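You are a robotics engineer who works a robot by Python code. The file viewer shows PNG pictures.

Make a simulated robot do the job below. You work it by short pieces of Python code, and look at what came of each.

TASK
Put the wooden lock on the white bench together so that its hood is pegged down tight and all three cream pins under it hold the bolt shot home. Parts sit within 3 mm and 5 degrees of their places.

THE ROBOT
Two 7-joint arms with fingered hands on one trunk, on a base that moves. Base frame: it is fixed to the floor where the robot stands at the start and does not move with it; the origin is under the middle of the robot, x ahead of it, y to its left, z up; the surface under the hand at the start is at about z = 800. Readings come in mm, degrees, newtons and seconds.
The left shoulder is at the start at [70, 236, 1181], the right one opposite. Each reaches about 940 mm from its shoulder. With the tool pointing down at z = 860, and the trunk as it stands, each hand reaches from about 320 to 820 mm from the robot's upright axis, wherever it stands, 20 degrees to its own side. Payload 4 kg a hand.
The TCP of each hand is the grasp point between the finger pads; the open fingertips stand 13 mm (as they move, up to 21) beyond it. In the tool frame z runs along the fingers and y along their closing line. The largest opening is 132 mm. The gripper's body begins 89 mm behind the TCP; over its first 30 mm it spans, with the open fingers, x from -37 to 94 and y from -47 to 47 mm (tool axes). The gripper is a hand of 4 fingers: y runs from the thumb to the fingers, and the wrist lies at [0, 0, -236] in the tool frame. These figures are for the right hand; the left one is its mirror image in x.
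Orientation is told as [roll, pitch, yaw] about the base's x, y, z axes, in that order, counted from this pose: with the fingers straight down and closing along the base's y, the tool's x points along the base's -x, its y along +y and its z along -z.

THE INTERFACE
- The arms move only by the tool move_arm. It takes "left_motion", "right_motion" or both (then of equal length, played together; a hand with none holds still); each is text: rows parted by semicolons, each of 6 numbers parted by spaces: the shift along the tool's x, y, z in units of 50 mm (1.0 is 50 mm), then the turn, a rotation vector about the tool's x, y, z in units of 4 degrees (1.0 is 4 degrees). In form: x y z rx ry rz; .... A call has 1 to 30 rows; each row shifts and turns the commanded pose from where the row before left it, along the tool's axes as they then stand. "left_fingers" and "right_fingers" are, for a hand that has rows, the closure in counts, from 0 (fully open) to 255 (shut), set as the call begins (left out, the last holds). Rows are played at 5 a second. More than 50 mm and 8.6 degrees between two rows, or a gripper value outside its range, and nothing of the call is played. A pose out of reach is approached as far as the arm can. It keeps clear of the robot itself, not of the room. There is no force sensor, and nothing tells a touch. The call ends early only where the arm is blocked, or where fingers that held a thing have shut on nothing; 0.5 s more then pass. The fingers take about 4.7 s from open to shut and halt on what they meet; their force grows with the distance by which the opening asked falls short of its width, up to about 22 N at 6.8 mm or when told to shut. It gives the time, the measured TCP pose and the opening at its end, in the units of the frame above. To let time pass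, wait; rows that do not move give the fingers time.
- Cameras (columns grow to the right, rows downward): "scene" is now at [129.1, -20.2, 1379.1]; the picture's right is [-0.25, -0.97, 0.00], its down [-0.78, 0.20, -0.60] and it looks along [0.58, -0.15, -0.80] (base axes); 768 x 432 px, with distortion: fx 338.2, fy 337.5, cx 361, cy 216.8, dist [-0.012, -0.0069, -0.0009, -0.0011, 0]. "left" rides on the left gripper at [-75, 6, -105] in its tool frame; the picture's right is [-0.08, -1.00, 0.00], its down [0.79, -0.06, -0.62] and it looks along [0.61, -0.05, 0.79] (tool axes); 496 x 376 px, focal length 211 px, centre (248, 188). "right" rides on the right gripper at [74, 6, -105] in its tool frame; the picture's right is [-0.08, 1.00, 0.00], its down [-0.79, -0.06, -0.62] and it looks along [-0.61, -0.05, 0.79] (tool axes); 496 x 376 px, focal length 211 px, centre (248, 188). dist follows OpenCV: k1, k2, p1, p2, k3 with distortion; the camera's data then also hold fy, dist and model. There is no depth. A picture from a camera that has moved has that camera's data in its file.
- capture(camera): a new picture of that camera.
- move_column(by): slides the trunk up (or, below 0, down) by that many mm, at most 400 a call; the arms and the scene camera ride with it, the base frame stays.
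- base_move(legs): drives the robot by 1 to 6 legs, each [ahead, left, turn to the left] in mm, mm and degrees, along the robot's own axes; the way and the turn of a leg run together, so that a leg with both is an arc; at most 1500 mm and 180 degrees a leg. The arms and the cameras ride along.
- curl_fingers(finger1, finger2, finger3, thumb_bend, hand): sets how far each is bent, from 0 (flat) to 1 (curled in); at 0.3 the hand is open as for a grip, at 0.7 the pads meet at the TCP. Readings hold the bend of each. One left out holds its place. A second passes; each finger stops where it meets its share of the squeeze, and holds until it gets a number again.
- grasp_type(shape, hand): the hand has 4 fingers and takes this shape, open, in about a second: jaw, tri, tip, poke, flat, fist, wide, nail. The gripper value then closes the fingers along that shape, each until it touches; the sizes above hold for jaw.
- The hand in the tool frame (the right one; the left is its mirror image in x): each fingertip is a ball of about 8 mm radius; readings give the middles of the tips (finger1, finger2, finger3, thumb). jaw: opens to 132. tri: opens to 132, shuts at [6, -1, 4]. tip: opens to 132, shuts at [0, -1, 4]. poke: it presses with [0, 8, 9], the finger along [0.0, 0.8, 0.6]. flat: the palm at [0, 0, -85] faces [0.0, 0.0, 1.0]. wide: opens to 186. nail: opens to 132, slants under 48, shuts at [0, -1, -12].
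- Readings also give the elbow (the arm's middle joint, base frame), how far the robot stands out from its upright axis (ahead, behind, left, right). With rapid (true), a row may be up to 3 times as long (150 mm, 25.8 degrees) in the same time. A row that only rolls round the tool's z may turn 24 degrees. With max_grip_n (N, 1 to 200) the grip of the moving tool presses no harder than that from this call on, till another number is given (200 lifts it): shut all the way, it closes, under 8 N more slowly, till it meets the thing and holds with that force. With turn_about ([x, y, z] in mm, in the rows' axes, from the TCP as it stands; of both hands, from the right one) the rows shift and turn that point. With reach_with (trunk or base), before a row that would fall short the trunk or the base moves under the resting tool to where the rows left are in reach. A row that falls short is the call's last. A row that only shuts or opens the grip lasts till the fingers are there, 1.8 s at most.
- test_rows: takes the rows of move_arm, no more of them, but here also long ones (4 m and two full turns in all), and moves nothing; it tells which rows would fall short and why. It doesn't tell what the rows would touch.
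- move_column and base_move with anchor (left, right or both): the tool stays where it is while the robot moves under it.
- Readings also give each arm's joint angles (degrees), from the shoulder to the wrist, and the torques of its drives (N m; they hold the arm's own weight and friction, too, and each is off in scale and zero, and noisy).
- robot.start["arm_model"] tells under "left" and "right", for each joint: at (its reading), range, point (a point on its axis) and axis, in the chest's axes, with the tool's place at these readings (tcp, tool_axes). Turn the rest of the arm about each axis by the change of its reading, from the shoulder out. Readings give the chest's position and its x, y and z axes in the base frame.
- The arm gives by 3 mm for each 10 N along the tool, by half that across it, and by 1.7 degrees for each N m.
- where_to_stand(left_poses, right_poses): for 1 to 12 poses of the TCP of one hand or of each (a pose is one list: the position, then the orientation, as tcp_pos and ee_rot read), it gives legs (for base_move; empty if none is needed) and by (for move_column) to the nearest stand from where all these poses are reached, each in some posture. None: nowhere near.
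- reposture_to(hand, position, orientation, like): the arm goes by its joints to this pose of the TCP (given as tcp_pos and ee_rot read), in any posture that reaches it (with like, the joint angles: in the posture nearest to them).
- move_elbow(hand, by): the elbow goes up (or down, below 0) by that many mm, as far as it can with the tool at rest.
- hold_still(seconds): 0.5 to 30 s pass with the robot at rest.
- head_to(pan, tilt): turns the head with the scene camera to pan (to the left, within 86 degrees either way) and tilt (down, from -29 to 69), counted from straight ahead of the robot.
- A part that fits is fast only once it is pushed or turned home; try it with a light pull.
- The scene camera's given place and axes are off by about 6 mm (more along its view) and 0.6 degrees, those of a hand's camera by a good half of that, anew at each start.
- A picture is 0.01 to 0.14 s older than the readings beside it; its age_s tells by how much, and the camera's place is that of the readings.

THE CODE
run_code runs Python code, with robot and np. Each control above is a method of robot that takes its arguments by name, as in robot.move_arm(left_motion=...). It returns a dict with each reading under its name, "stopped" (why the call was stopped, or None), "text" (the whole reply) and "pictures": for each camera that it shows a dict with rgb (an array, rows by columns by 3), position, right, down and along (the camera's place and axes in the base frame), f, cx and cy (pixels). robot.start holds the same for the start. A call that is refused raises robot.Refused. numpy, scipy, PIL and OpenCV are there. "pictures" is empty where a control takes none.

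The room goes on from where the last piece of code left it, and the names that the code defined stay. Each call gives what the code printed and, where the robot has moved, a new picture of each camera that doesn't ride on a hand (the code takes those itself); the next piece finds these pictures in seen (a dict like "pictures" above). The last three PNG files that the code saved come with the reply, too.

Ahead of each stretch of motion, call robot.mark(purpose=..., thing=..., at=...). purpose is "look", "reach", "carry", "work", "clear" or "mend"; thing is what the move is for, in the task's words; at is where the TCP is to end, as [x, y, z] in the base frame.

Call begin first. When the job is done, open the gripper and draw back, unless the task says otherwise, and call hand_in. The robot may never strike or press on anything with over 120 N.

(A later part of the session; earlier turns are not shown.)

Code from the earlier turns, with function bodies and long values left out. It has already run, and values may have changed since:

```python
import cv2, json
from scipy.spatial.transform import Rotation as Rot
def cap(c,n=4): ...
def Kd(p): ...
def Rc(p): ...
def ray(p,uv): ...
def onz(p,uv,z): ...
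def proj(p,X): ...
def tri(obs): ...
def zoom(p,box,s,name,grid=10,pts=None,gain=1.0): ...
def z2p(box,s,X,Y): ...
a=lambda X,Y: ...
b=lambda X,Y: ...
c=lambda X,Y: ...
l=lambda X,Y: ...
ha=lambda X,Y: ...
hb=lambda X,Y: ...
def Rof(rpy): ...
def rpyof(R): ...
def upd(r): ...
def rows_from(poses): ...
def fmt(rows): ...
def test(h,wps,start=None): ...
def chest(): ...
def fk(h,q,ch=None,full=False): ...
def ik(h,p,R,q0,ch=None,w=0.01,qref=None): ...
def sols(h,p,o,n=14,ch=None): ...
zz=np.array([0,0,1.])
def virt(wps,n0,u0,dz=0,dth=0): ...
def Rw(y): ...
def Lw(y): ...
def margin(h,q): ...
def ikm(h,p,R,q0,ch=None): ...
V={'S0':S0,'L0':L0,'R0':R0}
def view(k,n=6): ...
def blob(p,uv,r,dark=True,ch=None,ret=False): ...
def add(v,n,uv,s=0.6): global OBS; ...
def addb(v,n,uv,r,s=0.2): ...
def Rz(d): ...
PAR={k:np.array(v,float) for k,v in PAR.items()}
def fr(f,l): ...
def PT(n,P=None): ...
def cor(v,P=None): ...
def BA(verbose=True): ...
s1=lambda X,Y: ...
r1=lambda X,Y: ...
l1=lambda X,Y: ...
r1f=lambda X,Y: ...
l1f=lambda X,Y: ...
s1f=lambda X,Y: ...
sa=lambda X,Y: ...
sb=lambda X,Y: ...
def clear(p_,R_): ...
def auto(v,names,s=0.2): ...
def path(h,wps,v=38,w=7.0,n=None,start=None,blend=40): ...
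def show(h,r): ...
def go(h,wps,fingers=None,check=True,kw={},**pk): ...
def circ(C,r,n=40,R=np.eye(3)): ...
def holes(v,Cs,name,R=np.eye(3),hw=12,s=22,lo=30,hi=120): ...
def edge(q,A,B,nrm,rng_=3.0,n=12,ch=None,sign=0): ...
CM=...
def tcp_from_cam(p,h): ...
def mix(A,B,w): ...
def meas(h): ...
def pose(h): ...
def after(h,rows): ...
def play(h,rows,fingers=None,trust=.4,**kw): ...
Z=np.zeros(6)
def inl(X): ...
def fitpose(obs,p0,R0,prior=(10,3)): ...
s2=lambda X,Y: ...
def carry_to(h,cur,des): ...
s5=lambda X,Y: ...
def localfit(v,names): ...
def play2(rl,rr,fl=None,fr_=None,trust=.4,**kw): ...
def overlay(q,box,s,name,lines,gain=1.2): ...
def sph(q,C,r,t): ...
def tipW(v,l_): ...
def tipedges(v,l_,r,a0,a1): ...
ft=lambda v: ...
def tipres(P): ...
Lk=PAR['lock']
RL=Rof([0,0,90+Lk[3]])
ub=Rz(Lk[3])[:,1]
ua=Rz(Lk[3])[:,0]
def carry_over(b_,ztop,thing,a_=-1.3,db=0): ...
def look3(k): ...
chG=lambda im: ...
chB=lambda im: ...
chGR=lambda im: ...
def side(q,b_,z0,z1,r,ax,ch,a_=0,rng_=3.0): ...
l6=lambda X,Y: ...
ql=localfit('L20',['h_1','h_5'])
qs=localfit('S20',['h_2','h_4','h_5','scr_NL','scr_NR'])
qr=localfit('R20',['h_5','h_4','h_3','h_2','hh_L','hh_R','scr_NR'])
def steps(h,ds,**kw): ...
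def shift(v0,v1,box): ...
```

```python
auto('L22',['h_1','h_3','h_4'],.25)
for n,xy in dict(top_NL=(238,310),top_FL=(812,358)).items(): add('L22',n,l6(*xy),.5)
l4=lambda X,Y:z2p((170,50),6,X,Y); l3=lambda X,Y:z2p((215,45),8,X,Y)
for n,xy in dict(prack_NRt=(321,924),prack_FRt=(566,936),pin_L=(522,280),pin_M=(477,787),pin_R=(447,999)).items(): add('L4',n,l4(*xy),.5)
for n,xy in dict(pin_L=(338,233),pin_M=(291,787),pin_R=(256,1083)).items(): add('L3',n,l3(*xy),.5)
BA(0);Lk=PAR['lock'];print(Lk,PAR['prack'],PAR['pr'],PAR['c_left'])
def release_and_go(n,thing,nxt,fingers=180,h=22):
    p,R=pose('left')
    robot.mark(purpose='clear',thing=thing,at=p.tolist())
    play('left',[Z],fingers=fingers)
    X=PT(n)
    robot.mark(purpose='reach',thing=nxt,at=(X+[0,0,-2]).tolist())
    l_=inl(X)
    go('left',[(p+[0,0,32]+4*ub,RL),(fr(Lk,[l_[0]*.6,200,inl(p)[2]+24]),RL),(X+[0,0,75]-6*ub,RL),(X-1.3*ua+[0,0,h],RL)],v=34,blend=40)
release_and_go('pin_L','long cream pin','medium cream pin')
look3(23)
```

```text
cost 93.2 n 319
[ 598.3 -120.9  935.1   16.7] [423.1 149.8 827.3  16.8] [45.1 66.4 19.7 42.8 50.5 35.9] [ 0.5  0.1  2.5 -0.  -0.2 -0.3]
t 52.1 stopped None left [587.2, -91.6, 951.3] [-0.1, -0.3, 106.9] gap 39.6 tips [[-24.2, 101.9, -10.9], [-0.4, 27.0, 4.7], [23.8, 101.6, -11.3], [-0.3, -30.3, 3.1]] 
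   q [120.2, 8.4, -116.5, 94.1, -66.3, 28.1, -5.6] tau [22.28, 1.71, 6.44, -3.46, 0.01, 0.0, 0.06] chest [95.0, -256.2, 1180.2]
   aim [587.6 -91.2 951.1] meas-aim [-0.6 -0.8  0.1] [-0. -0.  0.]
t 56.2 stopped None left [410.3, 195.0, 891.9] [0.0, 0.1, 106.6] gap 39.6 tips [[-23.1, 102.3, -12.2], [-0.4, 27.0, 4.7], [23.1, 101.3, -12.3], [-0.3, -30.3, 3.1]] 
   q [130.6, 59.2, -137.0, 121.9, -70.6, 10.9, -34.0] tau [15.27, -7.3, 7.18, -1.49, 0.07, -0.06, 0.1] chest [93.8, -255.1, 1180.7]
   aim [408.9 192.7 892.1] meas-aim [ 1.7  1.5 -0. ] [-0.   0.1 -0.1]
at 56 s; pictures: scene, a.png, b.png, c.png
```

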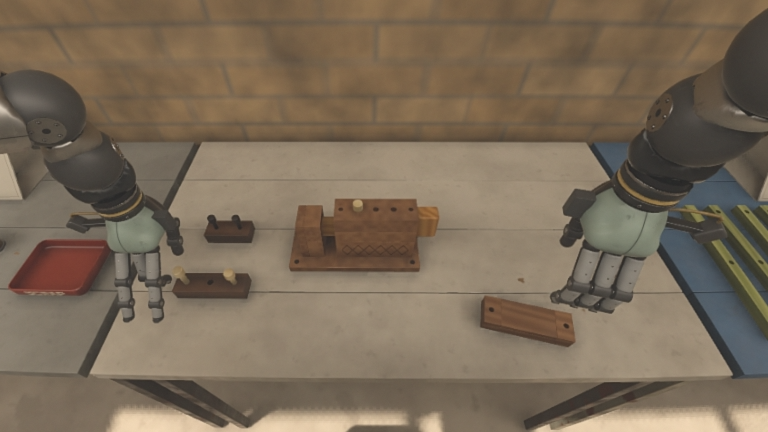

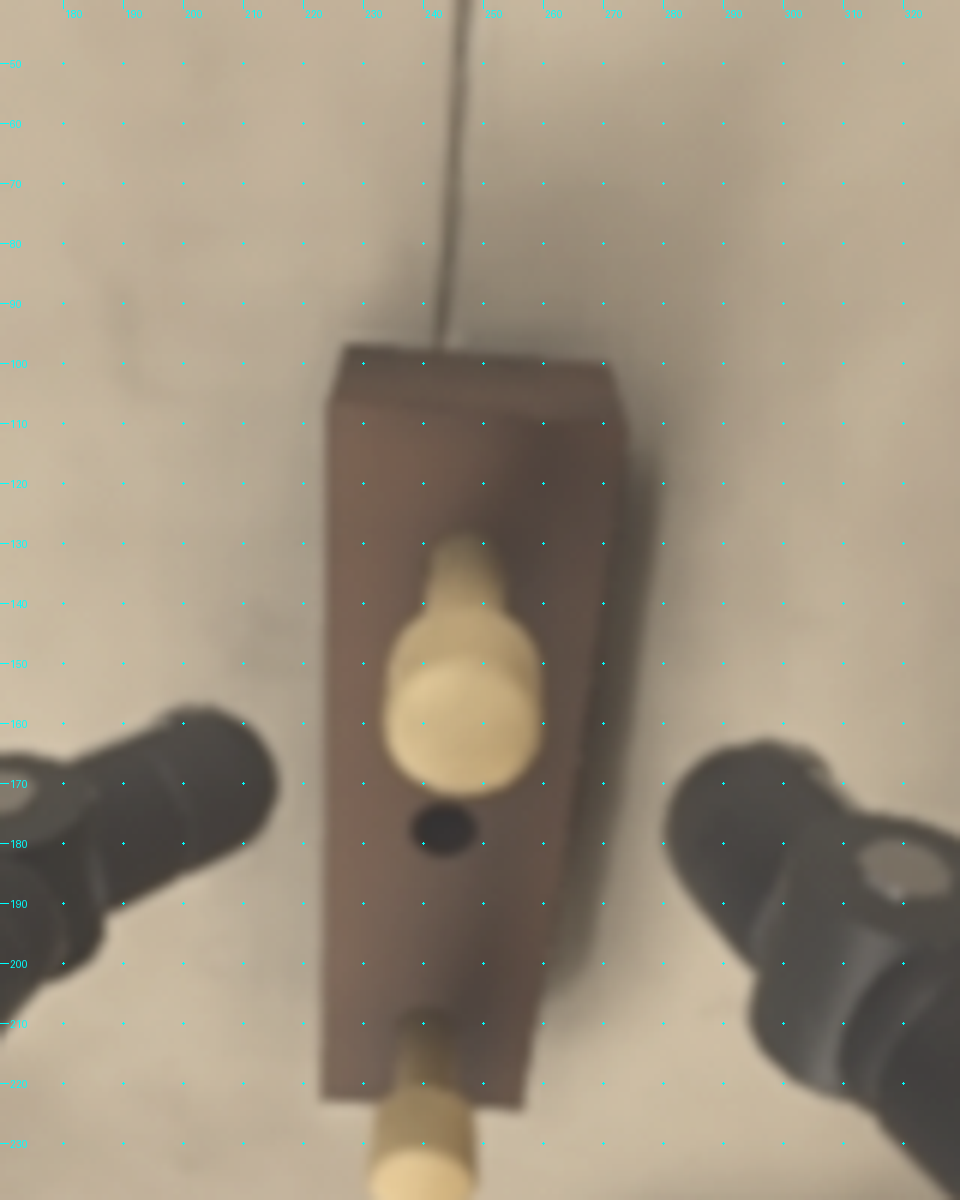

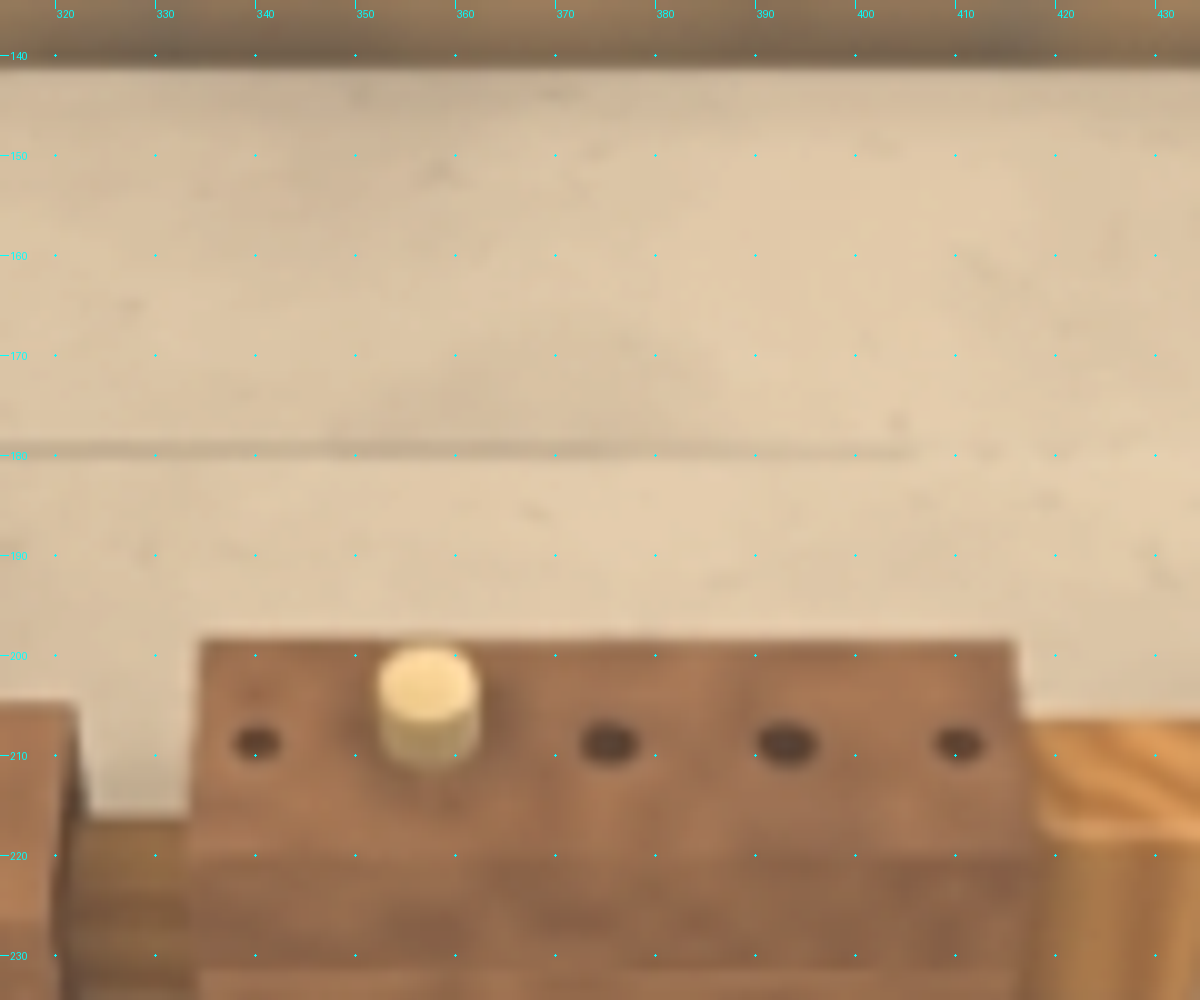

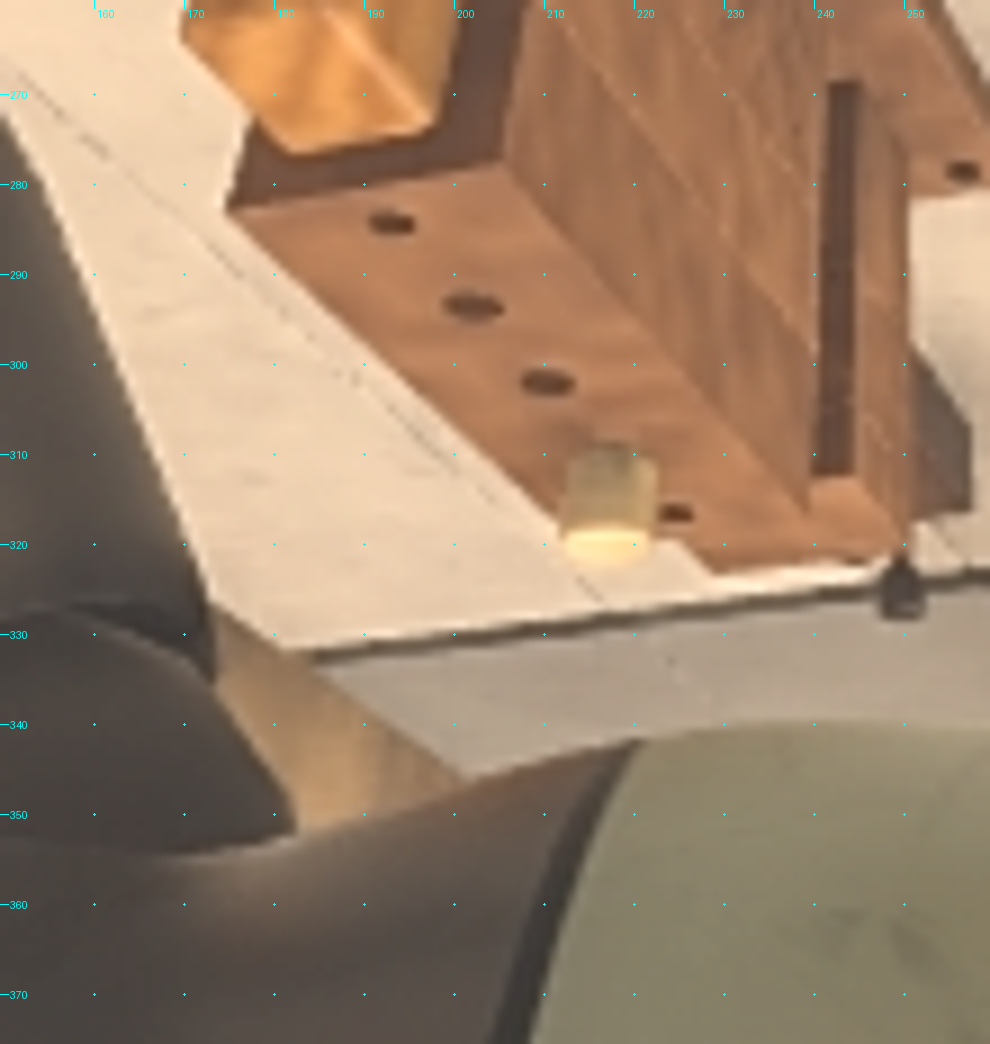

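```python
s10=lambda X,Y:z2p((315,135),10,X,Y); r9=lambda X,Y:z2p((150,260),9,X,Y)
qs=localfit('S23',['h_1','h_3','h_4','h_5','scr_NL','scr_NR']);qr=localfit('R23',['h_5','h_4','h_3','hh_L','hh_R','scr_NR'])
X,e=tri([(qs,s10(428,684)),(qr,r9(607,546))]);print('head top',inl(X),e)
def toolcam(h):
    c_=PAR['c_'+h];R=CM[h][1];o=CM[h][0]+R@c_[:3];R=R@Rot.from_rotvec(c_[3:],degrees=True).as_matrix()
    return o,R
def tcp_from_cor(q,h):
    o,R=toolcam(h);Rt=Rc(q)@R.T;return q['position']-Rt@o,Rt
for n,xy in dict(prack_NLb=(342,342),prack_FLb=(613,363),prack_NRt=(319,1102),prack_FRt=(525,1111),pin_L=(463,728)).items(): add('L23',n,l6(*xy),.4)
ql=localfit('L23',[]);T=tcp_from_cor(ql,'left');print(T[0],pose('left')[0])
X=onz(ql,l6(463,728),PT('pin_L')[2]);print(X,PT('pin_L'))
d=X-1.3*ua+[0,0,-2.5]-T[0];print(d)
p,R=pose('left');go('left',[(p+d,RL)],n=4)
L24=view('L24',6);zoom(L24,(170,100,330,240),7,'a.png',gain=1.2)
```

```text
localfit S23 [-0.04, 0.02, 0.04, -0.0, 0.0, -0.01] maxres 0.7
  localfit R23 [-0.17, -0.46, -0.46, 0.04, -0.01, -0.0] maxres 0.8
head top [-0.5 32.1 16.6] [array([ 0., -0.]), array([ 0., -0.])]
  localfit L23 [-0.04, -0.57, 0.68, 0.01, 0.01, -0.01] maxres 1.7
[410.8 193.4 891.5] [409.6 193.3 892.1]
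[410.3 192.6 870.1] [410.1 193.  870.1]
[ -1.7  -1.2 -23.8]
t 57.2 stopped None left [407.7, 192.2, 868.7] [0.0, 0.1, 106.6] gap 39.6 tips [[-23.1, 102.3, -12.2], [-0.4, 27.0, 4.7], [23.1, 101.3, -12.3], [-0.3, -30.3, 3.1]] 
   q [124.6, 60.4, -133.8, 121.3, -70.5, 7.3, -34.5] tau [15.75, -6.54, 6.93, -0.73, 0.07, -0.06, 0.1] chest [93.8, -255.1, 1180.6]
   aim [407.8 192.  868.3] meas-aim [1.2 0.8 0.1] [-0.   0.1 -0.1]
at 57 s; pictures: scene, a.png
```

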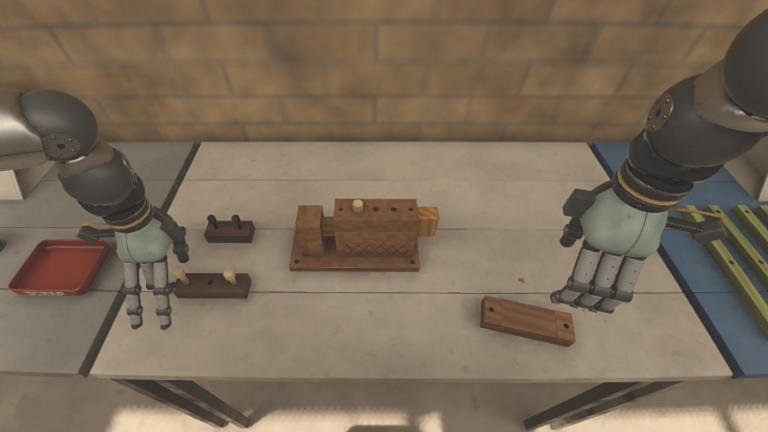

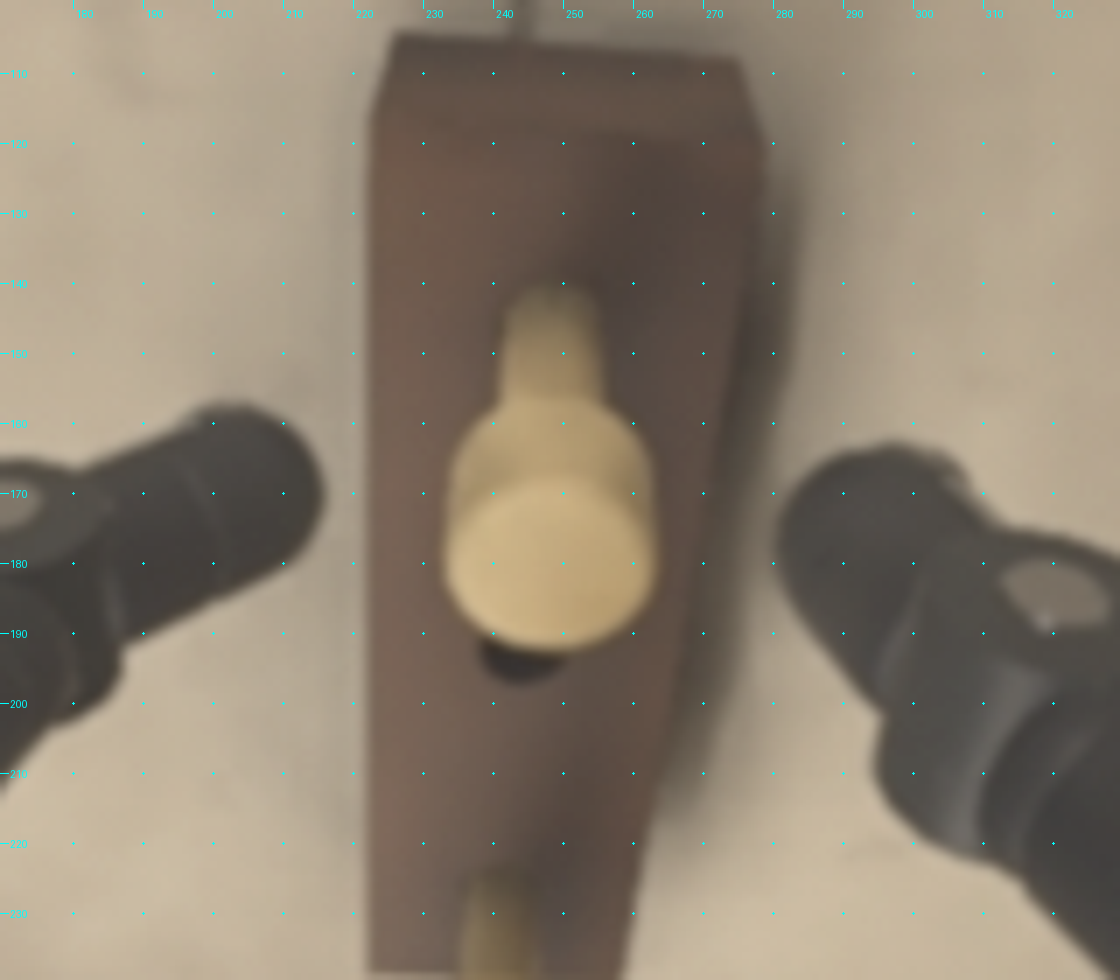

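```python
def carry_over(b_,ztop,thing,a_=-1.3,up=20,L=60,obst=()):
    p,R=pose('left');tp=fr(Lk,[a_,b_,ztop])
    ps=[(p+[0,0,z],R) for z in(0,3,9,18,30)]
    r0=rows_from(ps)
    mid=fr(Lk,[a_+.22*inl(p)[0],160,ztop+up])
    X=[np.r_[p[:2]+.12*(mid-p)[:2],p[2]+.7*(mid[2]-p[2])],mid,fr(Lk,[a_,b_+12,ztop+up]),tp]
    rows=path('left',[(x,RL) for x in X],start=ps[-1],v=34,blend=60)
    rows=r0+[rows[0]+rows[1]*.4,rows[1]*.6+rows[2]*.3,rows[2]*.7]+rows[3:]
    W=np.array([inl(after('left',rows[:i])[0]) for i in range(len(rows)+1)])
    for ob,oz in obst:
        zs=np.interp([-(ob-16),-(ob+16)],-W[5:,1],W[5:,2])-L-oz; print('clearance over',ob,zs); assert zs.min()>7
    t=robot.test_rows(left_motion=fmt(rows))['text']; assert 'every row' in t,t
    robot.mark(purpose='carry',thing=thing,at=tp.tolist())
    play('left',rows)
r=play('left',[Z],fingers=255,max_grip_n=10)
assert 13<r['left_finger_gap']<19
carry_over(-32,71,'medium cream pin',L=60,obst=[(32,17)])
look3(25)
```

```text
t 59.1 stopped None left [407.5, 192.0, 868.7] [0.0, 0.1, 106.6] gap 13.3 tips [[-23.1, 93.8, -5.1], [-0.7, 11.9, 4.4], [23.0, 93.8, -5.3], [-0.5, -18.6, 2.2]] 
   q [124.7, 60.4, -133.8, 121.3, -70.5, 7.4, -34.5] tau [15.6, -6.55, 7.1, -1.06, 0.07, -0.05, 0.03] chest [93.8, -255.1, 1180.6]
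   aim [408.3 192.4 868.4] meas-aim [0.5 0.2 0.1] [ 0.   0.1 -0.1]
clearance over 32 [14. 14.]
t 64.3 stopped None left [605.8, -151.6, 1003.7] [0.1, -0.2, 106.7] gap 13.2 tips [[-22.9, 76.5, 3.8], [-0.7, 11.9, 4.4], [22.5, 78.7, 3.0], [-0.5, -18.6, 2.2]] 
   q [124.3, -1.2, -113.7, 83.7, -69.8, 36.6, -6.2] tau [22.37, 4.07, 6.04, -4.13, -0.03, -0.05, 0.08] chest [94.9, -257.5, 1182.6]
   aim [ 606.3 -151.9 1006.1] meas-aim [-0.7 -0.1 -1. ] [ 0.1 -0.2 -0.1]
at 64 s; pictures: scene, a.png, b.png, c.png
```

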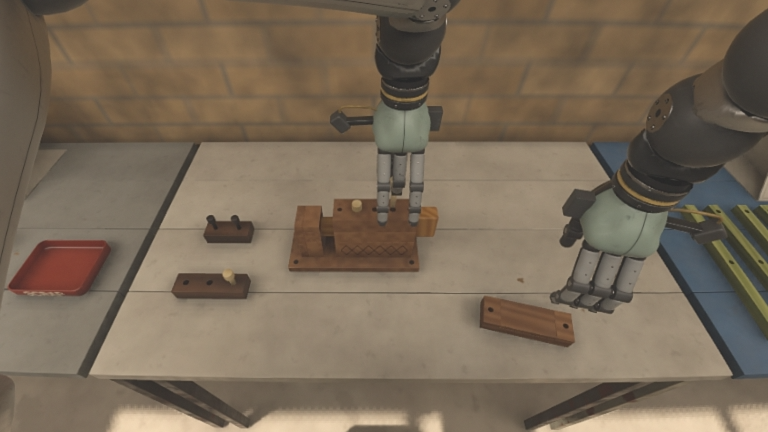

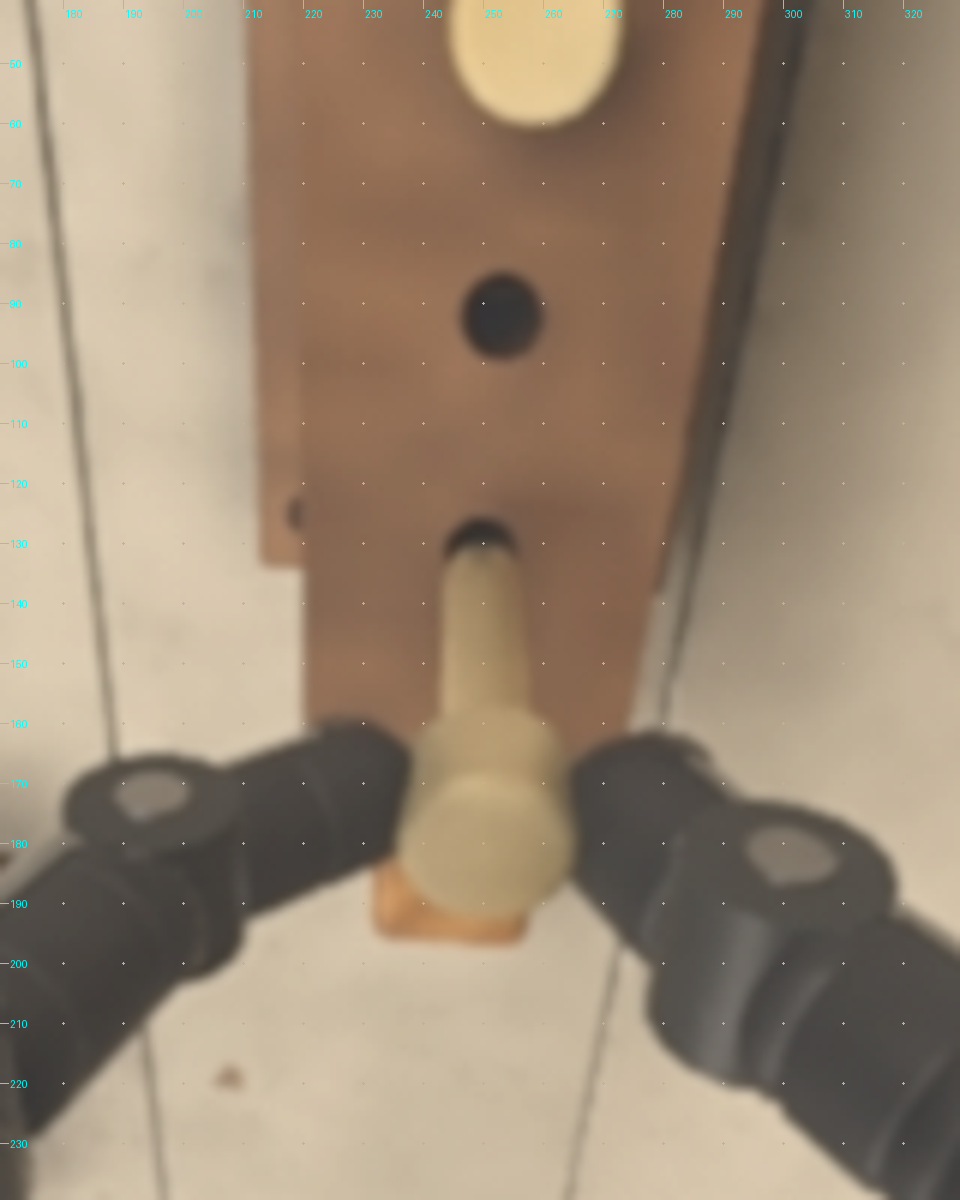

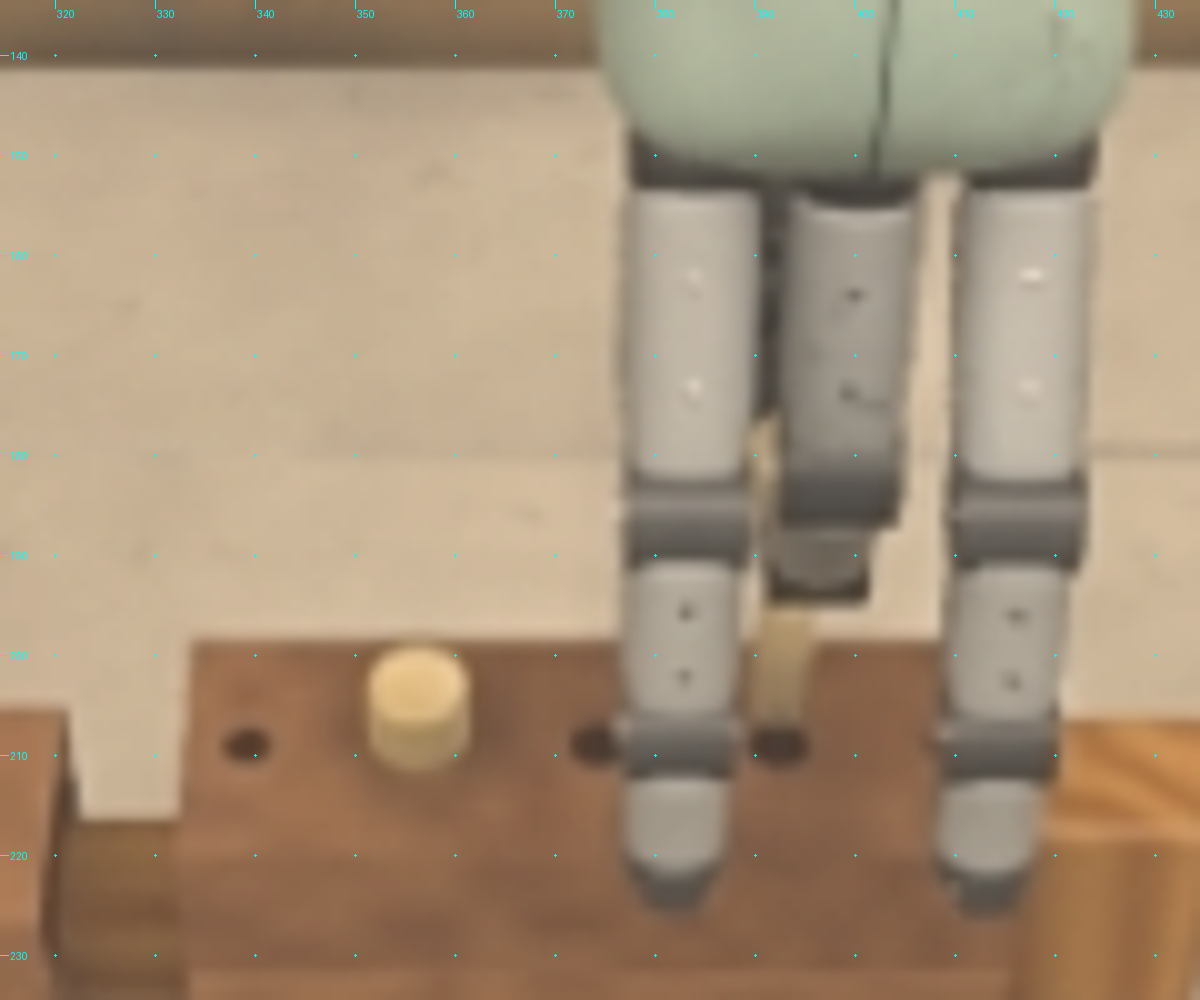

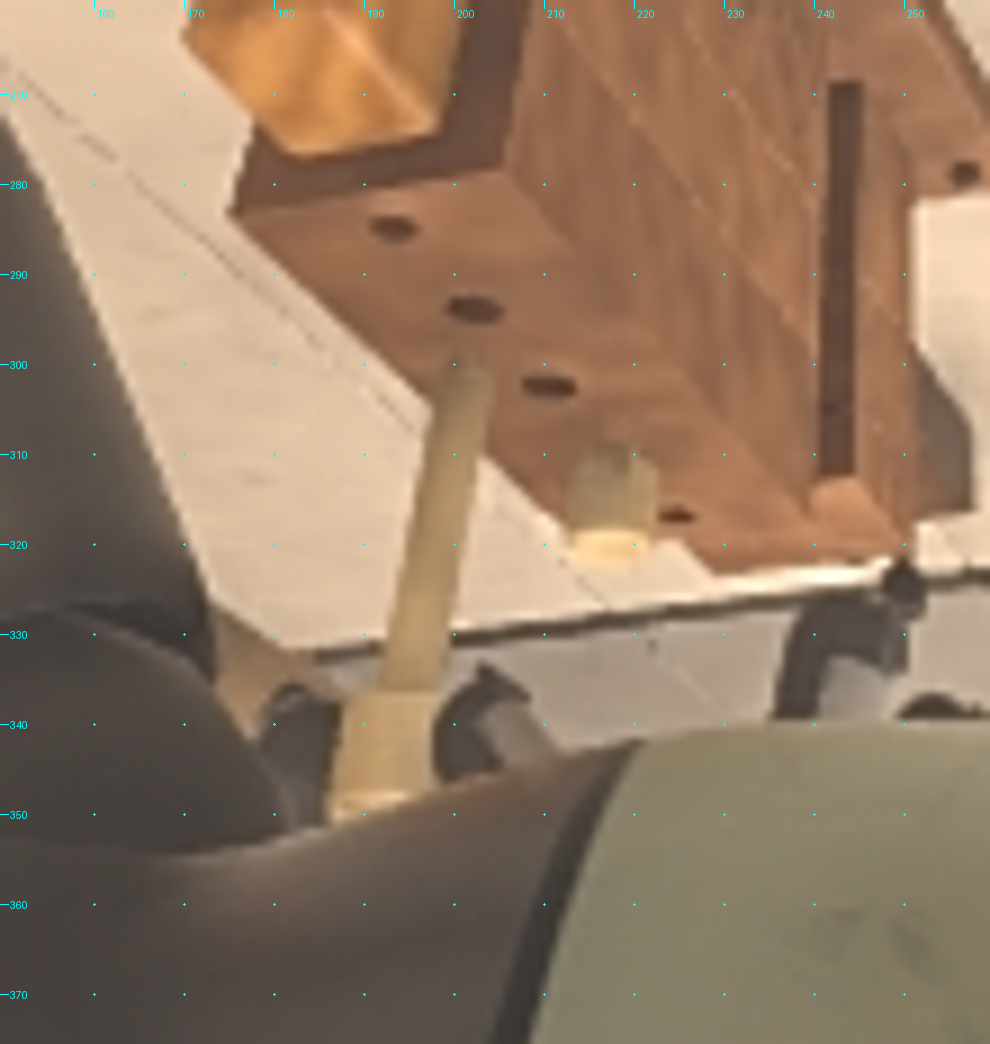

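```python
chR=lambda im:im[...,0]
def holeside(q,b_,r,ax,z=0,db=0):
    nrm=ua if ax=='a' else ub; C=fr(Lk,[0,b_+db,z]); o=(ub if ax=='a' else ua)*.7
    e=[s*r+edge(q,C+s*r*nrm-o,C+s*r*nrm+o,nrm,2.5,n=3,ch=chR,sign=s) for s in(1,-1)]
    return round((e[0]+e[1])/2,2),round(e[0]-e[1],1)
ql=localfit('L25',['h_3']);qs=localfit('S25',['h_1','h_4','scr_NL','scr_NR']);qr=localfit('R25',['h_5','h_4','h_3','hh_L','hh_R','scr_NR'])
print('hole a',holeside(ql,-32,4.6,'a',db=3))
for z0,z1 in[(14,22),(22,32),(32,42)]: print('a',z0,side(ql,-32,z0,z1,5,'a',chG))
print('a head',side(ql,-32,67,71,9,'a',chG))
print('b',side(qs,-32,10,18,5,'b',chGR))
print('R a',side(qr,-32,12,18,5,'a',chGR),side(qr,-32,30,38,5,'a',chB),side(qr,-32,50,56,5,'a',chB))
print(inl(tcp_from_cor(ql,'left')[0]),inl(pose('left')[0]))
```

```text
localfit L25 [0.85, -0.37, -0.17, 0.03, 0.04, 0.02] maxres 1.6
  localfit S25 [-0.02, -0.01, 0.09, 0.0, 0.01, -0.0] maxres 0.6
  localfit R25 [-0.36, -0.18, 0.01, 0.03, -0.03, -0.03] maxres 0.7
hole a (-0.03, 7.8)
a 14 (-0.61, 9.2)
a 22 (0.13, 10.3)
a 32 (0.35, 10.6)
a head (0.38, 17.4)
b (1.84, 11.5)
R a (-0.14, 12.8) (-0.39, 11.3) (-0.92, 13.0)
[ -1.5 -31.7  71.3] [ -1.6 -32.   70.6]
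at 64 s; pictures: none, as the robot has not moved
```

```python
chY=lambda im:im[...,1]-.5*im[...,0]-.3*im[...,2]
print('b',side(qs,-32,10,17,5,'b',chY,rng_=2.2),'a',side(ql,-32,18,26,5,'a',chY,rng_=2))
robot.mark(purpose='carry',thing='medium cream pin',at=fr(Lk,[-1.6,-32,16]).tolist())
steps('left',[(-.1,-.3,-2.5),(-.15,-.4,-6),(-.15,-.4,-9),(-.15,-.4,-12),(-.15,-.4,-15),(-.15,-.4,-18)])
look3(26)
```

```text
b (0.6, 9.0) a (-0.2, 10.0)
t 66.0 stopped None left [604.3, -151.7, 987.3] [0.1, -0.2, 106.7] gap 13.2 tips [[-22.9, 76.5, 3.8], [-0.7, 11.9, 4.4], [22.5, 78.7, 3.0], [-0.5, -18.6, 2.2]] 
   q [122.4, -1.1, -113.9, 84.5, -68.8, 34.4, -5.2] tau [21.86, 3.96, 6.31, -4.07, 0.1, -0.06, 0.09] chest [94.9, -257.5, 1182.6]
   aim [ 605.9 -152.4  987.7] meas-aim [-1.1 -0.1 -0.4] [ 0.1 -0.1  0. ]
at 66 s; pictures: scene, a.png, b.png, c.png
```

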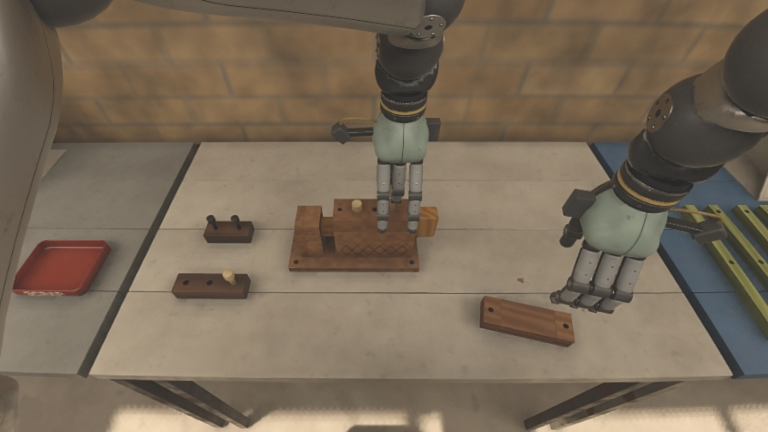

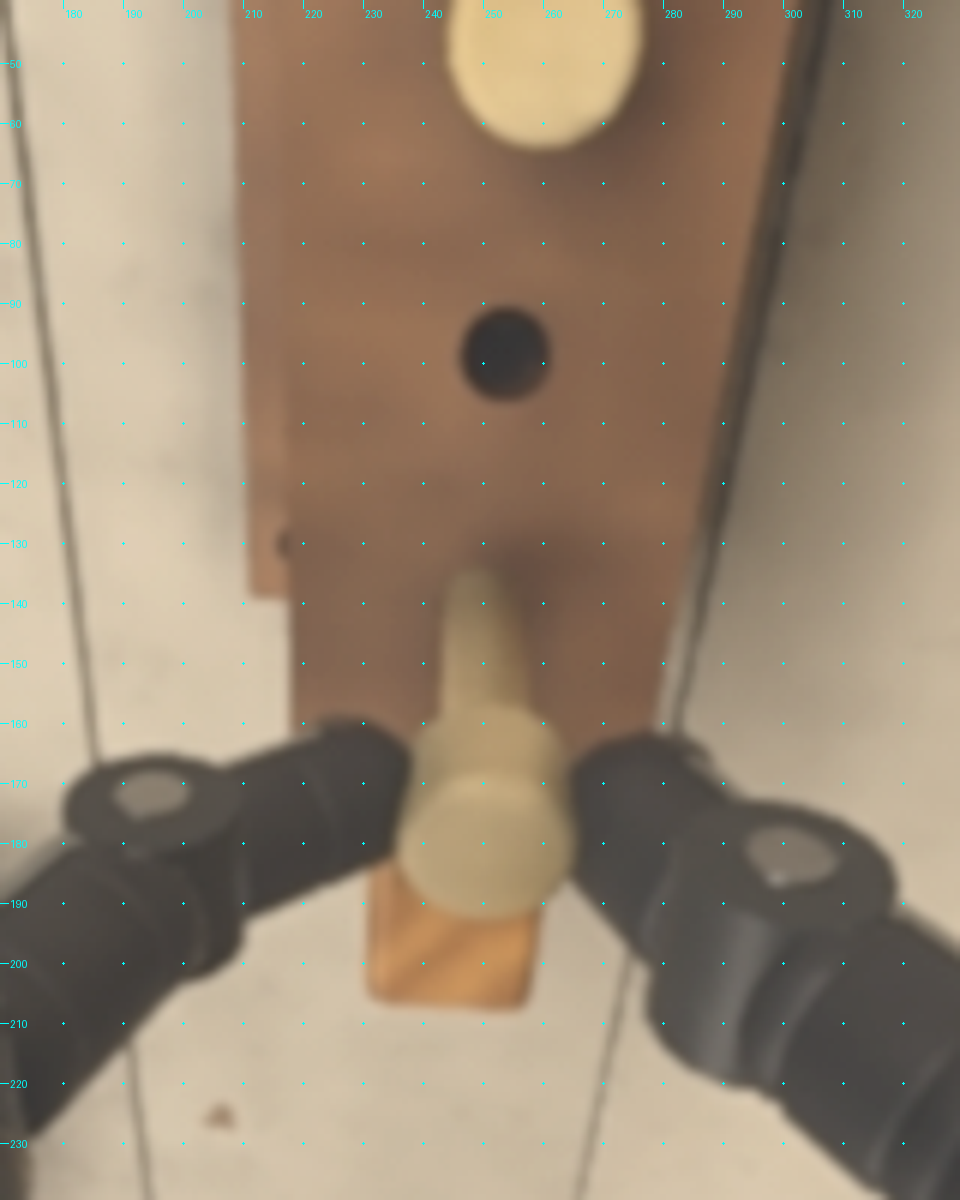

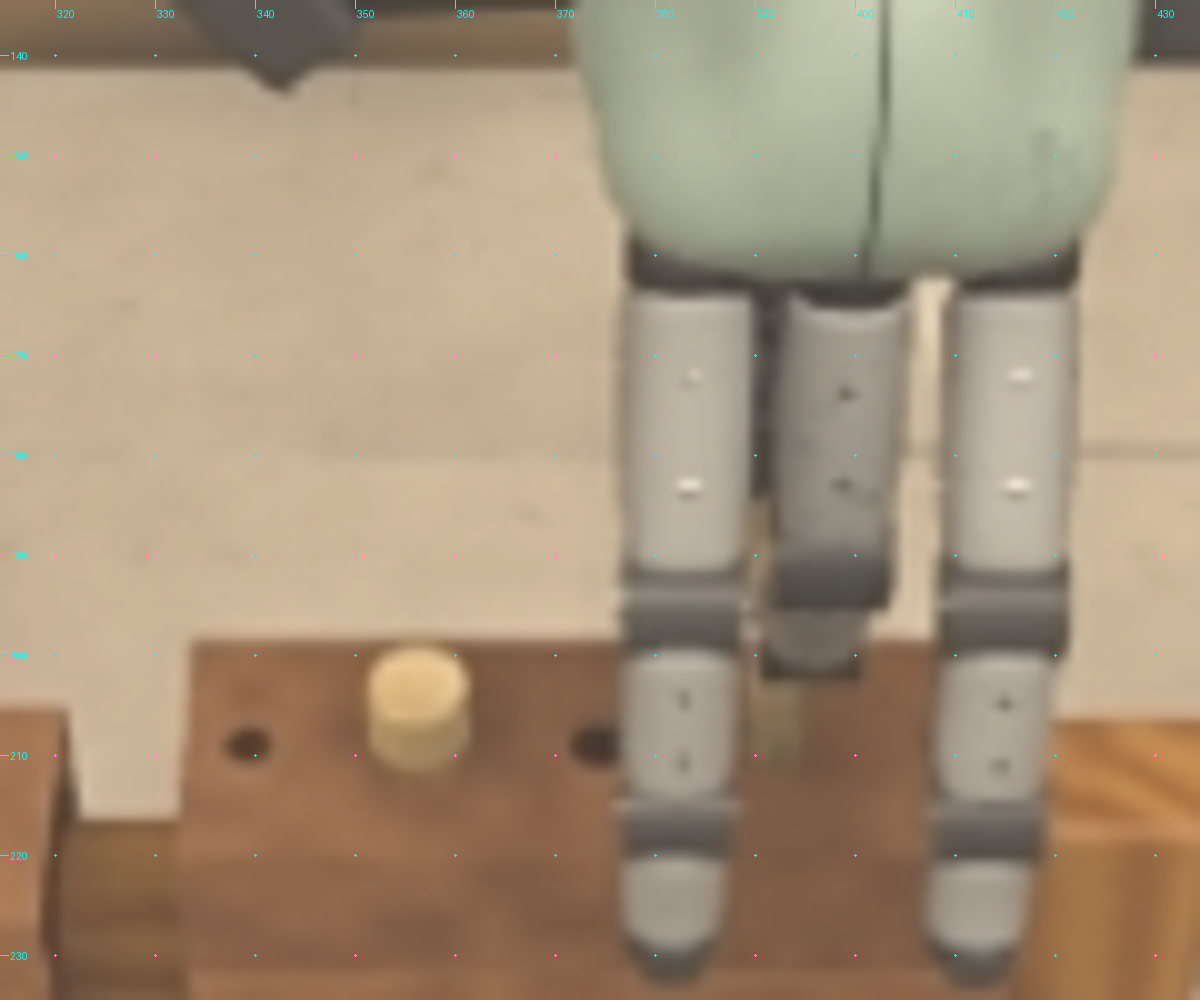

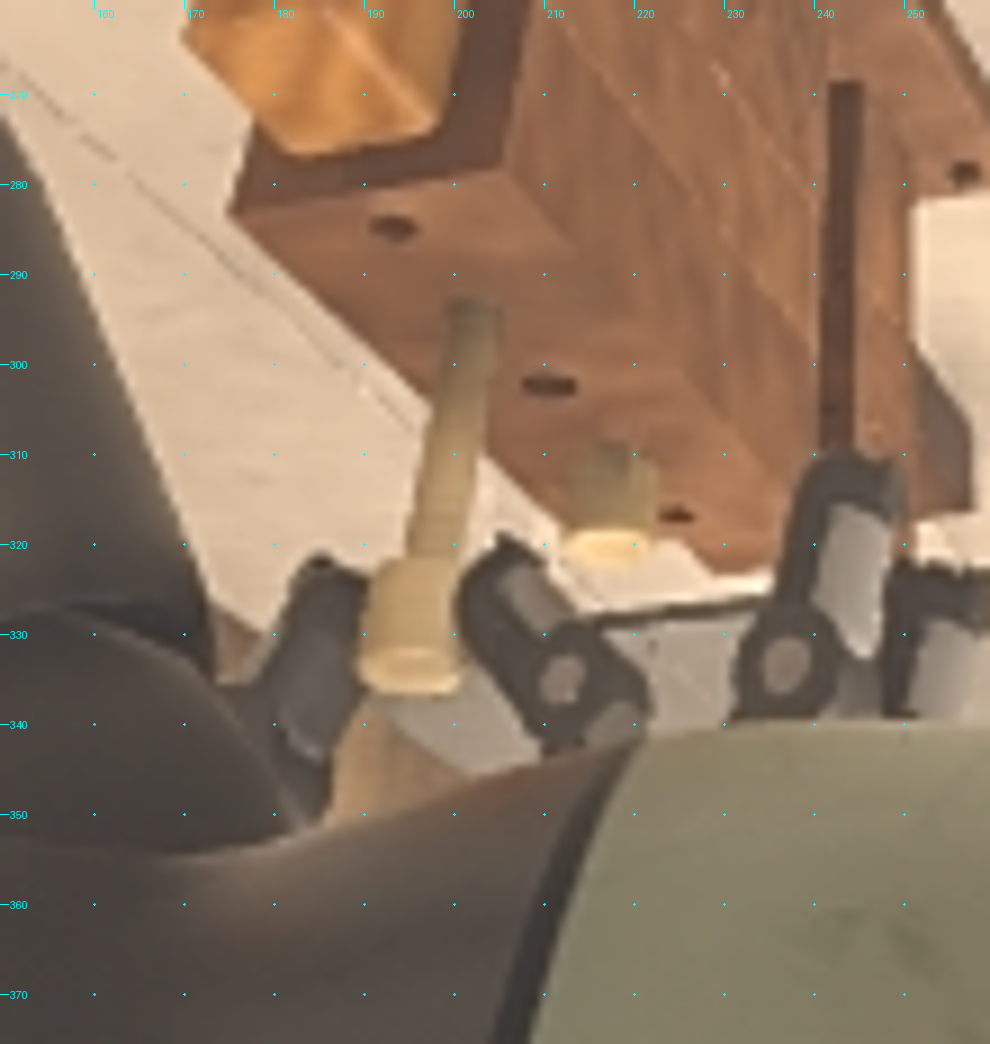

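```python
steps('left',[(0,0,-5),(0,0,-12),(0,0,-19),(0,0,-24),(0,0,-29),(0,0,-34),(0,0,-37)])
L27=view('L27',6)
def headrow(v):
    g=chY(V[v]['rgb'].astype(float))[184:202,246:256].mean(1); d=np.gradient(g); i=d.argmin(); w=np.maximum(-d[i-2:i+3],0); return round(184+float((np.arange(i-2,i+3)*w).sum()/w.sum()),2)
print([headrow(v) for v in('L22','L26','L27')])
zoom(L27,(170,100,330,240),7,'d.png',gain=1.2)
if abs(headrow('L27')-headrow('L26'))<1:
    release_and_go('pin_R','medium cream pin','short cream pin')
    look3(28)
```

```text
t 67.6 stopped None left [606.2, -151.8, 950.0] [0.2, -0.2, 106.7] gap 13.2 tips [[-22.9, 76.5, 3.8], [-0.7, 11.9, 4.4], [22.5, 78.7, 3.0], [-0.5, -18.6, 2.2]] 
   q [118.6, -1.2, -115.0, 85.2, -66.9, 30.5, -4.0] tau [22.63, 2.97, 6.27, -3.74, 0.12, -0.04, 0.09] chest [95.0, -257.5, 1182.6]
   aim [ 605.5 -152.4  950.5] meas-aim [ 0.7 -0.3 -0.7] [ 0.1 -0.   0. ]
[192.74, 192.29, 192.92]
t 69.3 stopped None left [606.2, -151.8, 950.4] [0.1, -0.2, 106.7] gap 37.7 tips [[-23.2, 99.7, -8.9], [-0.3, 26.4, 5.4], [22.9, 98.4, -8.4], [-0.7, -28.8, 3.6]] 
   q [118.6, -1.2, -115.0, 85.2, -66.9, 30.5, -4.0] tau [22.34, 2.94, 6.26, -3.7, 0.0, 0.01, 0.04] chest [94.9, -257.5, 1182.6]
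   aim [ 605.8 -152.5  950.3] meas-aim [ 0.4 -0.2 -0. ] [ 0. -0.  0.]
t 73.4 stopped None left [435.5, 106.3, 886.0] [0.0, 0.0, 106.7] gap 37.7 tips [[-23.2, 97.9, -7.9], [-0.2, 28.0, 5.2], [22.9, 98.4, -8.4], [-0.7, -28.8, 3.6]] 
   q [123.6, 46.9, -129.4, 125.4, -66.3, 10.5, -17.5] tau [16.88, -4.46, 6.63, -1.29, 0.03, 0.05, 0.09] chest [93.9, -256.2, 1181.0]
   aim [434.9 106.2 885.2] meas-aim [ 1.  -0.3  1.1] [-0.   0.  -0.1]
at 73 s; pictures: scene, a.png, b.png, c.png
```

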